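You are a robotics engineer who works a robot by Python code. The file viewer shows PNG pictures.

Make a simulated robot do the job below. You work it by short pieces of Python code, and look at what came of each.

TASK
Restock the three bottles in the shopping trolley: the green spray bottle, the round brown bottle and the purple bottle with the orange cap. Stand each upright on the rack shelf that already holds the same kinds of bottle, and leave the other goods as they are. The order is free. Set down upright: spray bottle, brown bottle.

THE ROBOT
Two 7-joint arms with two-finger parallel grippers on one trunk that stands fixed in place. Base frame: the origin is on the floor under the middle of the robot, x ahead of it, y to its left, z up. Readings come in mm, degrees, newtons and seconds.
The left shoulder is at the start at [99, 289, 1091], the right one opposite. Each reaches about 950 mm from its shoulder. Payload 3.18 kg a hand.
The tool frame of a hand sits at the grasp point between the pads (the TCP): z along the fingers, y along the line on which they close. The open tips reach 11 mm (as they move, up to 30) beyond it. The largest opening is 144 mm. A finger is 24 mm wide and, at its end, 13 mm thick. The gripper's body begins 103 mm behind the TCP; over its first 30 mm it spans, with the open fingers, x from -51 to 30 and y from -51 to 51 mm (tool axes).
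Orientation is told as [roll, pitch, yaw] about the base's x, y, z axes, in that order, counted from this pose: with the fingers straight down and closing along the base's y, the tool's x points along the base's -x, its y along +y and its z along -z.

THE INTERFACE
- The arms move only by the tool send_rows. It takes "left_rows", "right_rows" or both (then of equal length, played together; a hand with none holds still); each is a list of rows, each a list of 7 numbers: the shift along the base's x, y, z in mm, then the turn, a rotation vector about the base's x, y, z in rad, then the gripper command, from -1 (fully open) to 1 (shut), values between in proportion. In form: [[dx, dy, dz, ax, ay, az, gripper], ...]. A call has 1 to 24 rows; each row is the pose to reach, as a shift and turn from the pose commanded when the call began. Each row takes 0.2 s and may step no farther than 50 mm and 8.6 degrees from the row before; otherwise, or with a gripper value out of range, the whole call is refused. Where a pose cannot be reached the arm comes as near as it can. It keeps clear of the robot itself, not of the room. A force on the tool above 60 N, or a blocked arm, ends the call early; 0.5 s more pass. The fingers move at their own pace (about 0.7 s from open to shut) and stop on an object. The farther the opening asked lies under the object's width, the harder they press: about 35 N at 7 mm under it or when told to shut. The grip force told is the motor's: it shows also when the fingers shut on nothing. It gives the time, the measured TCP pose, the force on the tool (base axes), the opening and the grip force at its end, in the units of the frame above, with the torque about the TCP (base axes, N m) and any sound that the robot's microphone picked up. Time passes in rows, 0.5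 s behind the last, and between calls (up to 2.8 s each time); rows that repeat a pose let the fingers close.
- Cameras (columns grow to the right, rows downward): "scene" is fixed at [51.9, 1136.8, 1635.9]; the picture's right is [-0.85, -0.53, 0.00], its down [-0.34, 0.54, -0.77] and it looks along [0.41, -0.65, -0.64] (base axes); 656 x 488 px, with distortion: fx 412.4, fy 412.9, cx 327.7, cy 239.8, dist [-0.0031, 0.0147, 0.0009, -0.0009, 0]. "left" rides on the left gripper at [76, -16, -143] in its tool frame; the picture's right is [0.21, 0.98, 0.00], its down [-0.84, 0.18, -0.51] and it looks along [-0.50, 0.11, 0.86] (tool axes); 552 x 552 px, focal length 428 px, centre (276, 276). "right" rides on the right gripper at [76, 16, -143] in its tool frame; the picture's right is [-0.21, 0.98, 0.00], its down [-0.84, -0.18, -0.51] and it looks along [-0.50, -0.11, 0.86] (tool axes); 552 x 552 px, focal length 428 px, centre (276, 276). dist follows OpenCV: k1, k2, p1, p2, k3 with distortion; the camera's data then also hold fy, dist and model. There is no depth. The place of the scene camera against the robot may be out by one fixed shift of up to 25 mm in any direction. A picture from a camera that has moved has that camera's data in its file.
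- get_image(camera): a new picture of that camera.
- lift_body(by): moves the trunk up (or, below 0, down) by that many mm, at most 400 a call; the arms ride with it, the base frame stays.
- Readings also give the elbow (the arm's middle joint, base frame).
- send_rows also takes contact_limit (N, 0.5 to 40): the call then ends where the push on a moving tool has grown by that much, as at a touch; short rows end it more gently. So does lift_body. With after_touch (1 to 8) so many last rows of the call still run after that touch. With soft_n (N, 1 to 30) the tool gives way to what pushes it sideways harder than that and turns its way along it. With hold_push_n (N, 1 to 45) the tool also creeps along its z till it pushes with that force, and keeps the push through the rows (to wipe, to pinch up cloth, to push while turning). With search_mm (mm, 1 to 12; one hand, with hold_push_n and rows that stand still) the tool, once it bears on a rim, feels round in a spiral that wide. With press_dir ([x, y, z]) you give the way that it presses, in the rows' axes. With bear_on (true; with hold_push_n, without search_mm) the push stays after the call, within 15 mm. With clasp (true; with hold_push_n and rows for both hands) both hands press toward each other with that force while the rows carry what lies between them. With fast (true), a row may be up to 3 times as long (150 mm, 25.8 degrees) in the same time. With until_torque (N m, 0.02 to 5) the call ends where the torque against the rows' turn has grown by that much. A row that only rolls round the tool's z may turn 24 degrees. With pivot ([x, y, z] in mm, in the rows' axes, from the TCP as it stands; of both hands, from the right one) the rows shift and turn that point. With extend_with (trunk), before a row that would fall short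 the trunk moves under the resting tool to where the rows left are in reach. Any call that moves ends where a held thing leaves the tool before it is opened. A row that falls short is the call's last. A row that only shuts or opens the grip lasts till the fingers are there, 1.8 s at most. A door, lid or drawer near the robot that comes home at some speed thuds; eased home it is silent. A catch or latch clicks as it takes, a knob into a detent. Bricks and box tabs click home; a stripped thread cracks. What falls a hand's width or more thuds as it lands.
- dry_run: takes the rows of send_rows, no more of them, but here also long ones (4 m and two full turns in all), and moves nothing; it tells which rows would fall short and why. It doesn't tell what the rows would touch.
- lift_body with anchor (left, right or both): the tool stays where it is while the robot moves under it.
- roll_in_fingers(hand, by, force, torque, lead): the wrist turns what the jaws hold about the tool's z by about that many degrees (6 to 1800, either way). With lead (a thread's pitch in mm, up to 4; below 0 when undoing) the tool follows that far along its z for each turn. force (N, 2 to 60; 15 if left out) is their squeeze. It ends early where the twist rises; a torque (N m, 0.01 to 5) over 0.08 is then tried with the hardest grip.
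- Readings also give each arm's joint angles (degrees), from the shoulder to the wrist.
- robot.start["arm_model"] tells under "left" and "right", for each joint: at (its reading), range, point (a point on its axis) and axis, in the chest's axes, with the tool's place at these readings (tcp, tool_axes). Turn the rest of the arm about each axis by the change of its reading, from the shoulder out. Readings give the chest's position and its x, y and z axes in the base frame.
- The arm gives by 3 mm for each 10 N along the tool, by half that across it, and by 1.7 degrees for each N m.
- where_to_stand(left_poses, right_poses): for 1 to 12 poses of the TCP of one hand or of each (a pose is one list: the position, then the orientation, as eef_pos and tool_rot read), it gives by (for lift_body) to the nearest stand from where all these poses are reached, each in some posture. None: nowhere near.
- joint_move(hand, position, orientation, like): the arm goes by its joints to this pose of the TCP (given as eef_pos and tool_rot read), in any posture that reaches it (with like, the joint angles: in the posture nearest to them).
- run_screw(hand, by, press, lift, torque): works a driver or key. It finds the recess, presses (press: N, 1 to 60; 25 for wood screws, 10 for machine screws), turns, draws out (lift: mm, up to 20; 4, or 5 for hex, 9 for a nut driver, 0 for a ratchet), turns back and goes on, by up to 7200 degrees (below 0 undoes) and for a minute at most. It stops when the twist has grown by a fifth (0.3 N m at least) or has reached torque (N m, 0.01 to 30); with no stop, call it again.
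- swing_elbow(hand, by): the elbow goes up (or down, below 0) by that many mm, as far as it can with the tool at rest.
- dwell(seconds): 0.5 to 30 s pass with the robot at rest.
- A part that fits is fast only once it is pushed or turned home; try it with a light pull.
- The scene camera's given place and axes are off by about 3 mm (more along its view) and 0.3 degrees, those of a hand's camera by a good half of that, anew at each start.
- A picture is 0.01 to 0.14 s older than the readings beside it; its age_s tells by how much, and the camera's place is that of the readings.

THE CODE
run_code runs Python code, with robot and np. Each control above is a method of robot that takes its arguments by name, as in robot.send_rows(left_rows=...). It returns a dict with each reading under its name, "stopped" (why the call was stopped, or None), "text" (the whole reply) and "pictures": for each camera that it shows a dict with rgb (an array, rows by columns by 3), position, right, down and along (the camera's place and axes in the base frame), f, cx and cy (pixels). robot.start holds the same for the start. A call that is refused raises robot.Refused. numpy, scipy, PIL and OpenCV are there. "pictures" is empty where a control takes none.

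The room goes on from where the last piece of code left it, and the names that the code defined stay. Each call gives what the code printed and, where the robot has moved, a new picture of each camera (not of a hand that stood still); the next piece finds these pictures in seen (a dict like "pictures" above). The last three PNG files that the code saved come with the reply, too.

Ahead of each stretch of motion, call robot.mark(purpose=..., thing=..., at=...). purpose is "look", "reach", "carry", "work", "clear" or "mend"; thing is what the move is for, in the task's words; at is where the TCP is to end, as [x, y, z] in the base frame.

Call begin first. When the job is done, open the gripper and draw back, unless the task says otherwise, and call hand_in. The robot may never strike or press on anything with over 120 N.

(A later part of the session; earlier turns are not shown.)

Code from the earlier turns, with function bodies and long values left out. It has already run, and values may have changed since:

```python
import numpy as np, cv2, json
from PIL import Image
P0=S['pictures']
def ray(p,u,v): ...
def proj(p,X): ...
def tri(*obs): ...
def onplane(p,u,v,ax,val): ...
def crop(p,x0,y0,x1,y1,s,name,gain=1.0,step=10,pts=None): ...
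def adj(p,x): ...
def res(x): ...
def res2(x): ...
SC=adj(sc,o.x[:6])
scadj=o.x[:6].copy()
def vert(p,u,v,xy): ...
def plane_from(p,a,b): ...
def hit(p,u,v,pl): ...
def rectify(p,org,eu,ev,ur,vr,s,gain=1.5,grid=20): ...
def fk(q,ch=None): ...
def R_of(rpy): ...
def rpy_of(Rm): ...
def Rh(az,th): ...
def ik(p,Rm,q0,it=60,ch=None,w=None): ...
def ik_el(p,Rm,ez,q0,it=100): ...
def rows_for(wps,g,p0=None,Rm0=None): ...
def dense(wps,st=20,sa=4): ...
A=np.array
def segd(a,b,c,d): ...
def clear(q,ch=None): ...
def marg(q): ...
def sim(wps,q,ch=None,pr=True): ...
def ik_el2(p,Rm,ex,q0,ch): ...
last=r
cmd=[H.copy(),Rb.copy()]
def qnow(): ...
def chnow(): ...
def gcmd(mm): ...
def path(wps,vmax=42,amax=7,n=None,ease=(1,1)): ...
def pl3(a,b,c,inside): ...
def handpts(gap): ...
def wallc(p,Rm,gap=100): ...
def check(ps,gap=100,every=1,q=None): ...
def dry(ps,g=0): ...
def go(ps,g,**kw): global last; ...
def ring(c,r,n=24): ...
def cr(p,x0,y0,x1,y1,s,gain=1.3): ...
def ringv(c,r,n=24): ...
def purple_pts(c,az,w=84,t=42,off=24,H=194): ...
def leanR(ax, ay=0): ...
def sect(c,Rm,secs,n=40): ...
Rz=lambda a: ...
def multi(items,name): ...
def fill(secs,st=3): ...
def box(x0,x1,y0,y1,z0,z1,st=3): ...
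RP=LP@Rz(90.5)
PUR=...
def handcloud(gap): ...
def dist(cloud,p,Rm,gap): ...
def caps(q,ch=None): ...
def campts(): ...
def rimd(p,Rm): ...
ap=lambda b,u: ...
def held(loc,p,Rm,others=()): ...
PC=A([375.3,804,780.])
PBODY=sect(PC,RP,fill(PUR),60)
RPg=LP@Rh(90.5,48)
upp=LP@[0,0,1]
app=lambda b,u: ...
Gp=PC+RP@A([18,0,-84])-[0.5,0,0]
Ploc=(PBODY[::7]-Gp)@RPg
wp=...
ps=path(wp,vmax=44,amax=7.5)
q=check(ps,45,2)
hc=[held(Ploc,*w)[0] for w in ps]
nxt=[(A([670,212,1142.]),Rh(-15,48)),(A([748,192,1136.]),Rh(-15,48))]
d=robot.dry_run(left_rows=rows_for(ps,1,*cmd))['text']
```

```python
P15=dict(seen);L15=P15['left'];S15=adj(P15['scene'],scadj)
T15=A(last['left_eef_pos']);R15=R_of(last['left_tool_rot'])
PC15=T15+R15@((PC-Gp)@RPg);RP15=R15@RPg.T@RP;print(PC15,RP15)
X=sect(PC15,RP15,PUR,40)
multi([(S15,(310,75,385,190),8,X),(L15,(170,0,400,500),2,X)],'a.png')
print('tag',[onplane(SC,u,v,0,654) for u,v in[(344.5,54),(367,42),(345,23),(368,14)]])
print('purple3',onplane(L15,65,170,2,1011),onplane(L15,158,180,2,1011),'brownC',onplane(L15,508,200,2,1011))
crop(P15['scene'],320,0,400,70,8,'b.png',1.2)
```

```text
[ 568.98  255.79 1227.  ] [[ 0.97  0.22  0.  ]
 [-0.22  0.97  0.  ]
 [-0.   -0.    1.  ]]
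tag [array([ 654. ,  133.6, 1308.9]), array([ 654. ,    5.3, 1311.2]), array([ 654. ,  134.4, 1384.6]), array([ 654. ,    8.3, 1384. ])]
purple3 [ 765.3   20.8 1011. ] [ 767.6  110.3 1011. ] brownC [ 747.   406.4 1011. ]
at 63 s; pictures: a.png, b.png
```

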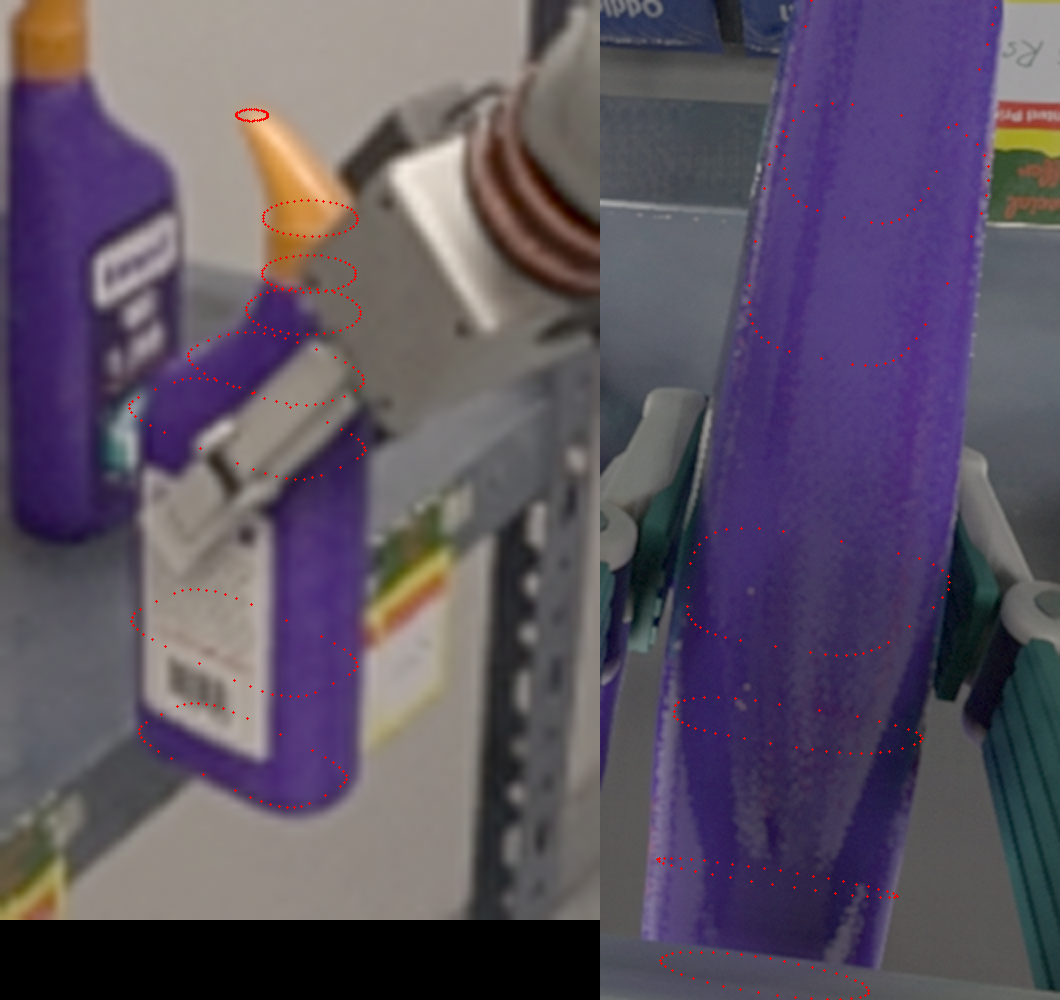

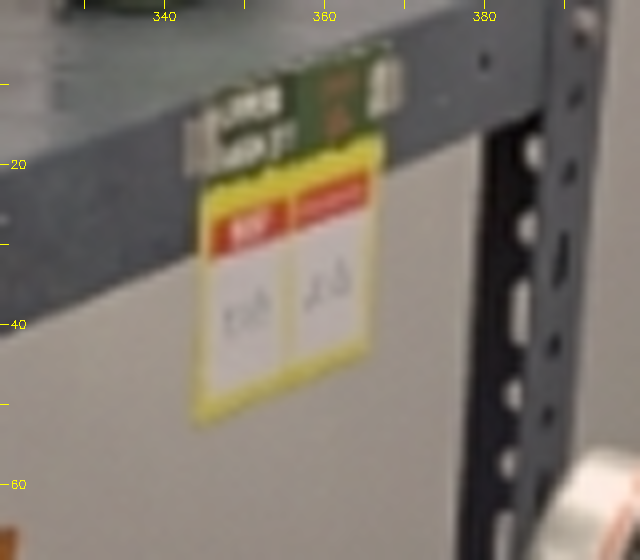

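```python
PPl=A([747,194,1135.]);RPl=Rh(-15,48)
ps=path([(A([665,216,1143.]),RPl),(PPl,RPl)],vmax=32);check(ps,45,2)
go(ps,1)
if not last['stopped']:
    go([(PPl-[0,0,1.5*i],RPl) for i in range(1,16)],1,contact_limit=3.5)
```

```text
[ 594.  246. 1145.] [ -2. 135.  43. 119. 122. -61.  66.] el [ 200.  530. 1346.] 0.000 (120, 'f2', 'shelf') None
[ 638.  226. 1144.] [ -9. 140.  45. 112. 122. -58.  62.] el [ 237.  506. 1351.] 0.000 (103, 'fit', 'upper') None
[ 691.  208. 1141.] [-16. 145.  47. 102. 122. -56.  58.] el [ 278.  477. 1349.] 0.000 (74, 'disc', 'upper') None
[ 737.  196. 1136.] [-27. 147.  56.  92. 120. -61.  57.] el [ 324.  465. 1320.] 0.000 (31, 'disc', 'upper') None
[ 747.  194. 1135.] [-30. 147.  59.  90. 119. -63.  57.] el [ 335.  464. 1310.] 0.000 (23, 'disc', 'upper') None
time: 65.1
left_eef_pos: [747.7, 194.5, 1135.6]
left_tool_rot: [-0.2, -41.9, -14.8]
left_wrist_force: [0.0, -0.3, -5.5]
left_moment: [-0.02, 0.04, -0.02]
left_finger_gap: 45.4
left_gripper_force: 34.9
left_joint angles: [-32.0, 146.0, 63.2, 90.0, 117.6, -66.6, 58.5]
left_elbow: [337.5, 469.7, 1297.2]
left joints allow a turn about the tool's z of: [240.0, -110.0]
chest position: [82.2, 0.5, 1092.7]
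stopped None
time: 67.7
left_eef_pos: [747.3, 195.8, 1122.5]
left_tool_rot: [-0.3, -42.3, -14.7]
left_wrist_force: [-0.7, -0.1, -1.5]
left_moment: [-0.07, 0.01, -0.01]
left_finger_gap: 45.4
left_gripper_force: 34.9
left_joint angles: [-32.3, 145.4, 62.3, 91.6, 115.4, -64.6, 59.5]
left_elbow: [339.5, 471.9, 1293.2]
left joints allow a turn about the tool's z of: [240.0, -110.0]
chest position: [82.7, 0.5, 1092.5]
stopped in row 10 (left hand): the force on the tool changed by as much as was asked; the commanded pose now lies on the row's line, as far along as the tool got
stopped stopped in row 10 (left hand): the force on the tool changed by as much as was asked; the commanded pose now lies on the row's line, as far along as the tool got
at 68 s; pictures: scene, left
```

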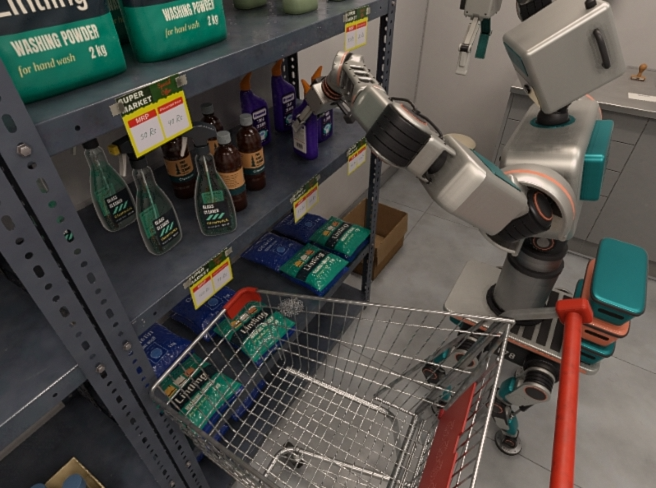

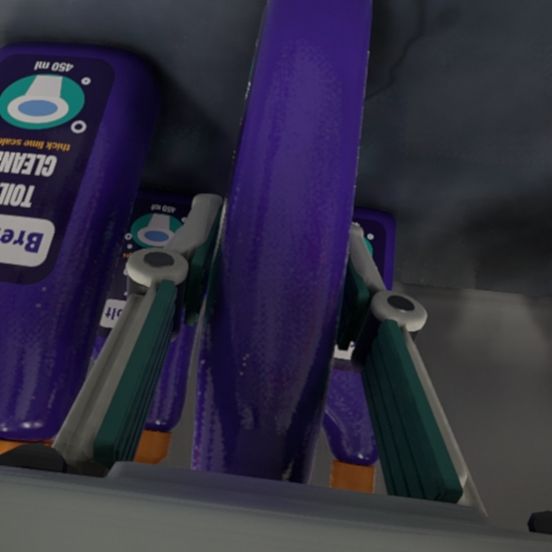

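```python
bk=A([-np.cos(np.radians(15)),np.sin(np.radians(15)),0]);p0=cmd[0].copy()
ps=path([(p0+bk*80+[0,0,14],RPl),(p0+bk*200+[0,0,36],RPl)],vmax=38)
check(ps,80,2)
robot.mark(purpose='clear',thing='purple bottle with the orange cap',at=[float(v) for v in ps[-1][0].round(0)])
go([(cmd[0].copy(),cmd[1].copy())]*2+ps,[gcmd(78)]*(2+len(ps)-3)+[-1]*3)
```

```text
[ 736.  199. 1124.] [-31. 144.  62.  94. 115. -65.  61.] el [ 334.  480. 1296.] 0.000 (38, 'disc', 'upper') None
[ 682.  213. 1134.] [-25. 138.  61. 104. 116. -68.  65.] el [ 297.  510. 1303.] 0.000 (84, 'disc', 'upper') None
[ 619.  230. 1146.] [-17. 132.  60. 115. 119. -72.  70.] el [ 254.  541. 1304.] 0.000 (115, 'f2', 'shelf') None
[ 565.  245. 1156.] [-10. 127.  60. 122. 123. -77.  73.] el [ 216.  565. 1298.] 0.000 (141, 'f2', 'shelf') None
[ 554.  248. 1158.] [ -9. 125.  60. 123. 125. -78.  73.] el [ 208.  570. 1296.] 0.000 (144, 'upper', 'handle') None
time: 70.8
left_eef_pos: [554.7, 246.3, 1160.2]
left_tool_rot: [0.5, -41.7, -15.1]
left_wrist_force: [0.3, 0.8, -0.4]
left_moment: [0.02, 0.0, 0.01]
left_finger_gap: 144.0
left_gripper_force: 0.1
left_joint angles: [-8.3, 126.1, 59.8, 123.0, 125.2, -78.3, 73.1]
left_elbow: [208.6, 569.2, 1299.0]
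left joints allow a turn about the tool's z of: [260.0, -120.0]
chest position: [82.3, 0.7, 1092.0]
stopped None
at 71 s; pictures: scene, left
```

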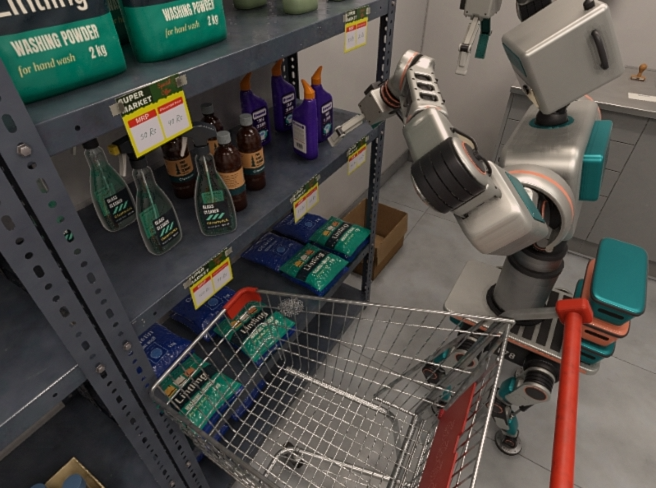

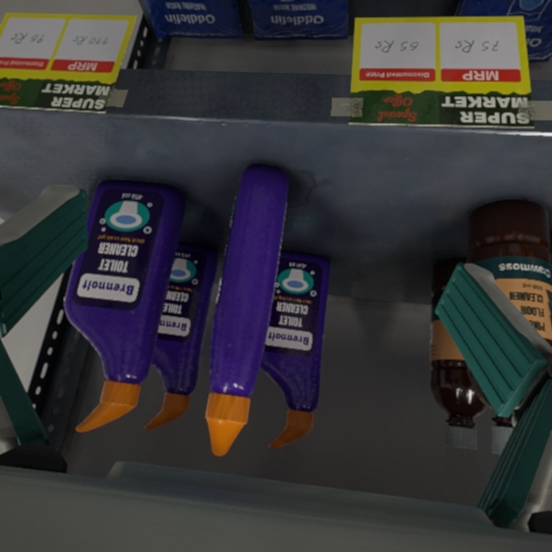

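```python
Pe=robot.get_image(camera='scene')['pictures']['scene']
Image.fromarray(np.hstack([cr(p,70,50,350,270,3,1.5) for p in (P0['scene'],Pe)])).save('a.png')
a=cv2.GaussianBlur(P0['scene']['rgb'].astype(float),(3,3),0);b=cv2.GaussianBlur(Pe['rgb'].astype(float),(3,3),0)
Image.fromarray(cv2.resize((np.abs(a-b*a.mean()/b.mean())*3).clip(0,255).astype(np.uint8),None,fx=2,fy=2)).save('b.png')
```

```text
at 71 s; pictures: a.png, b.png
```

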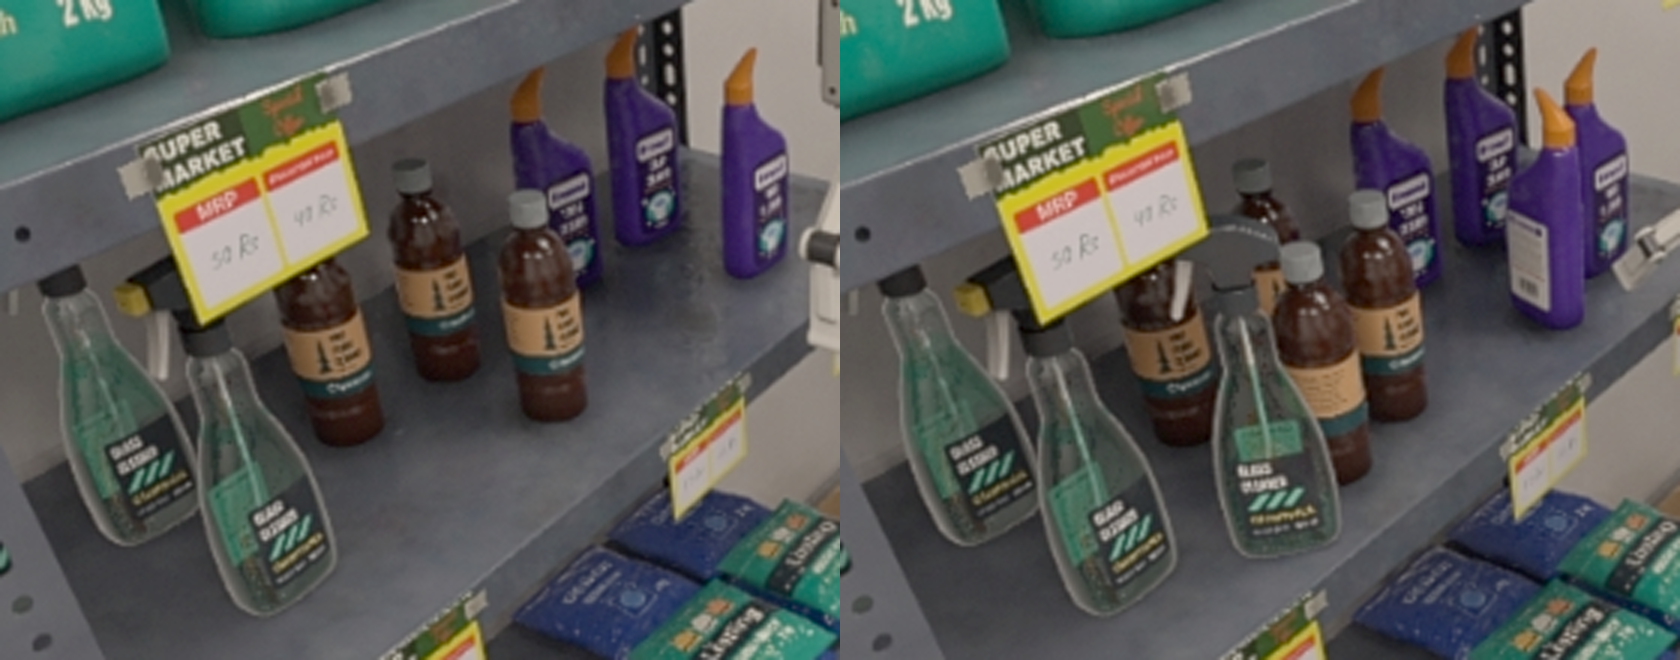

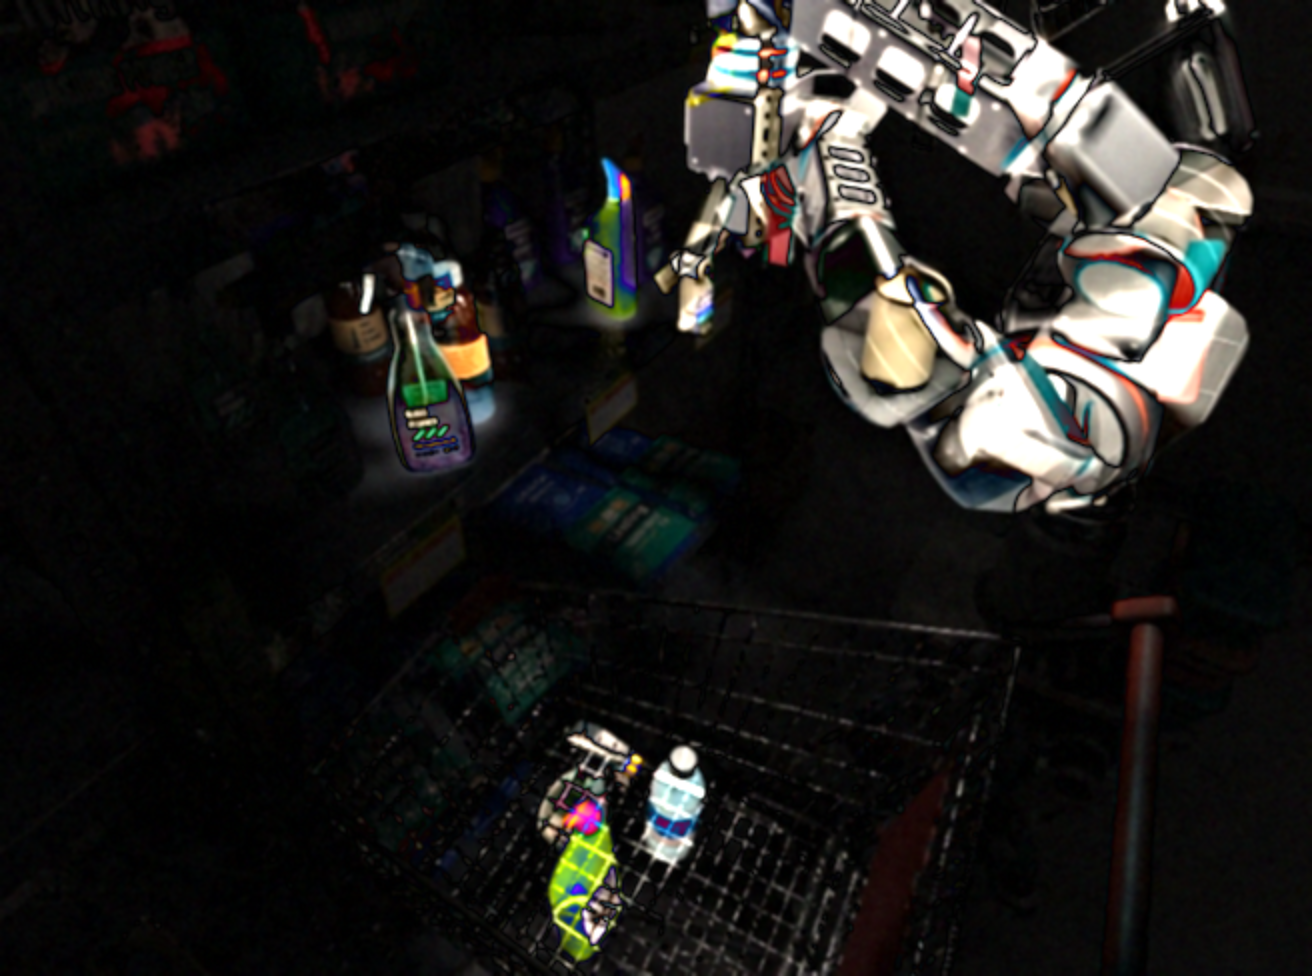

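Request:
hand_in()

```text
Handed in.
```

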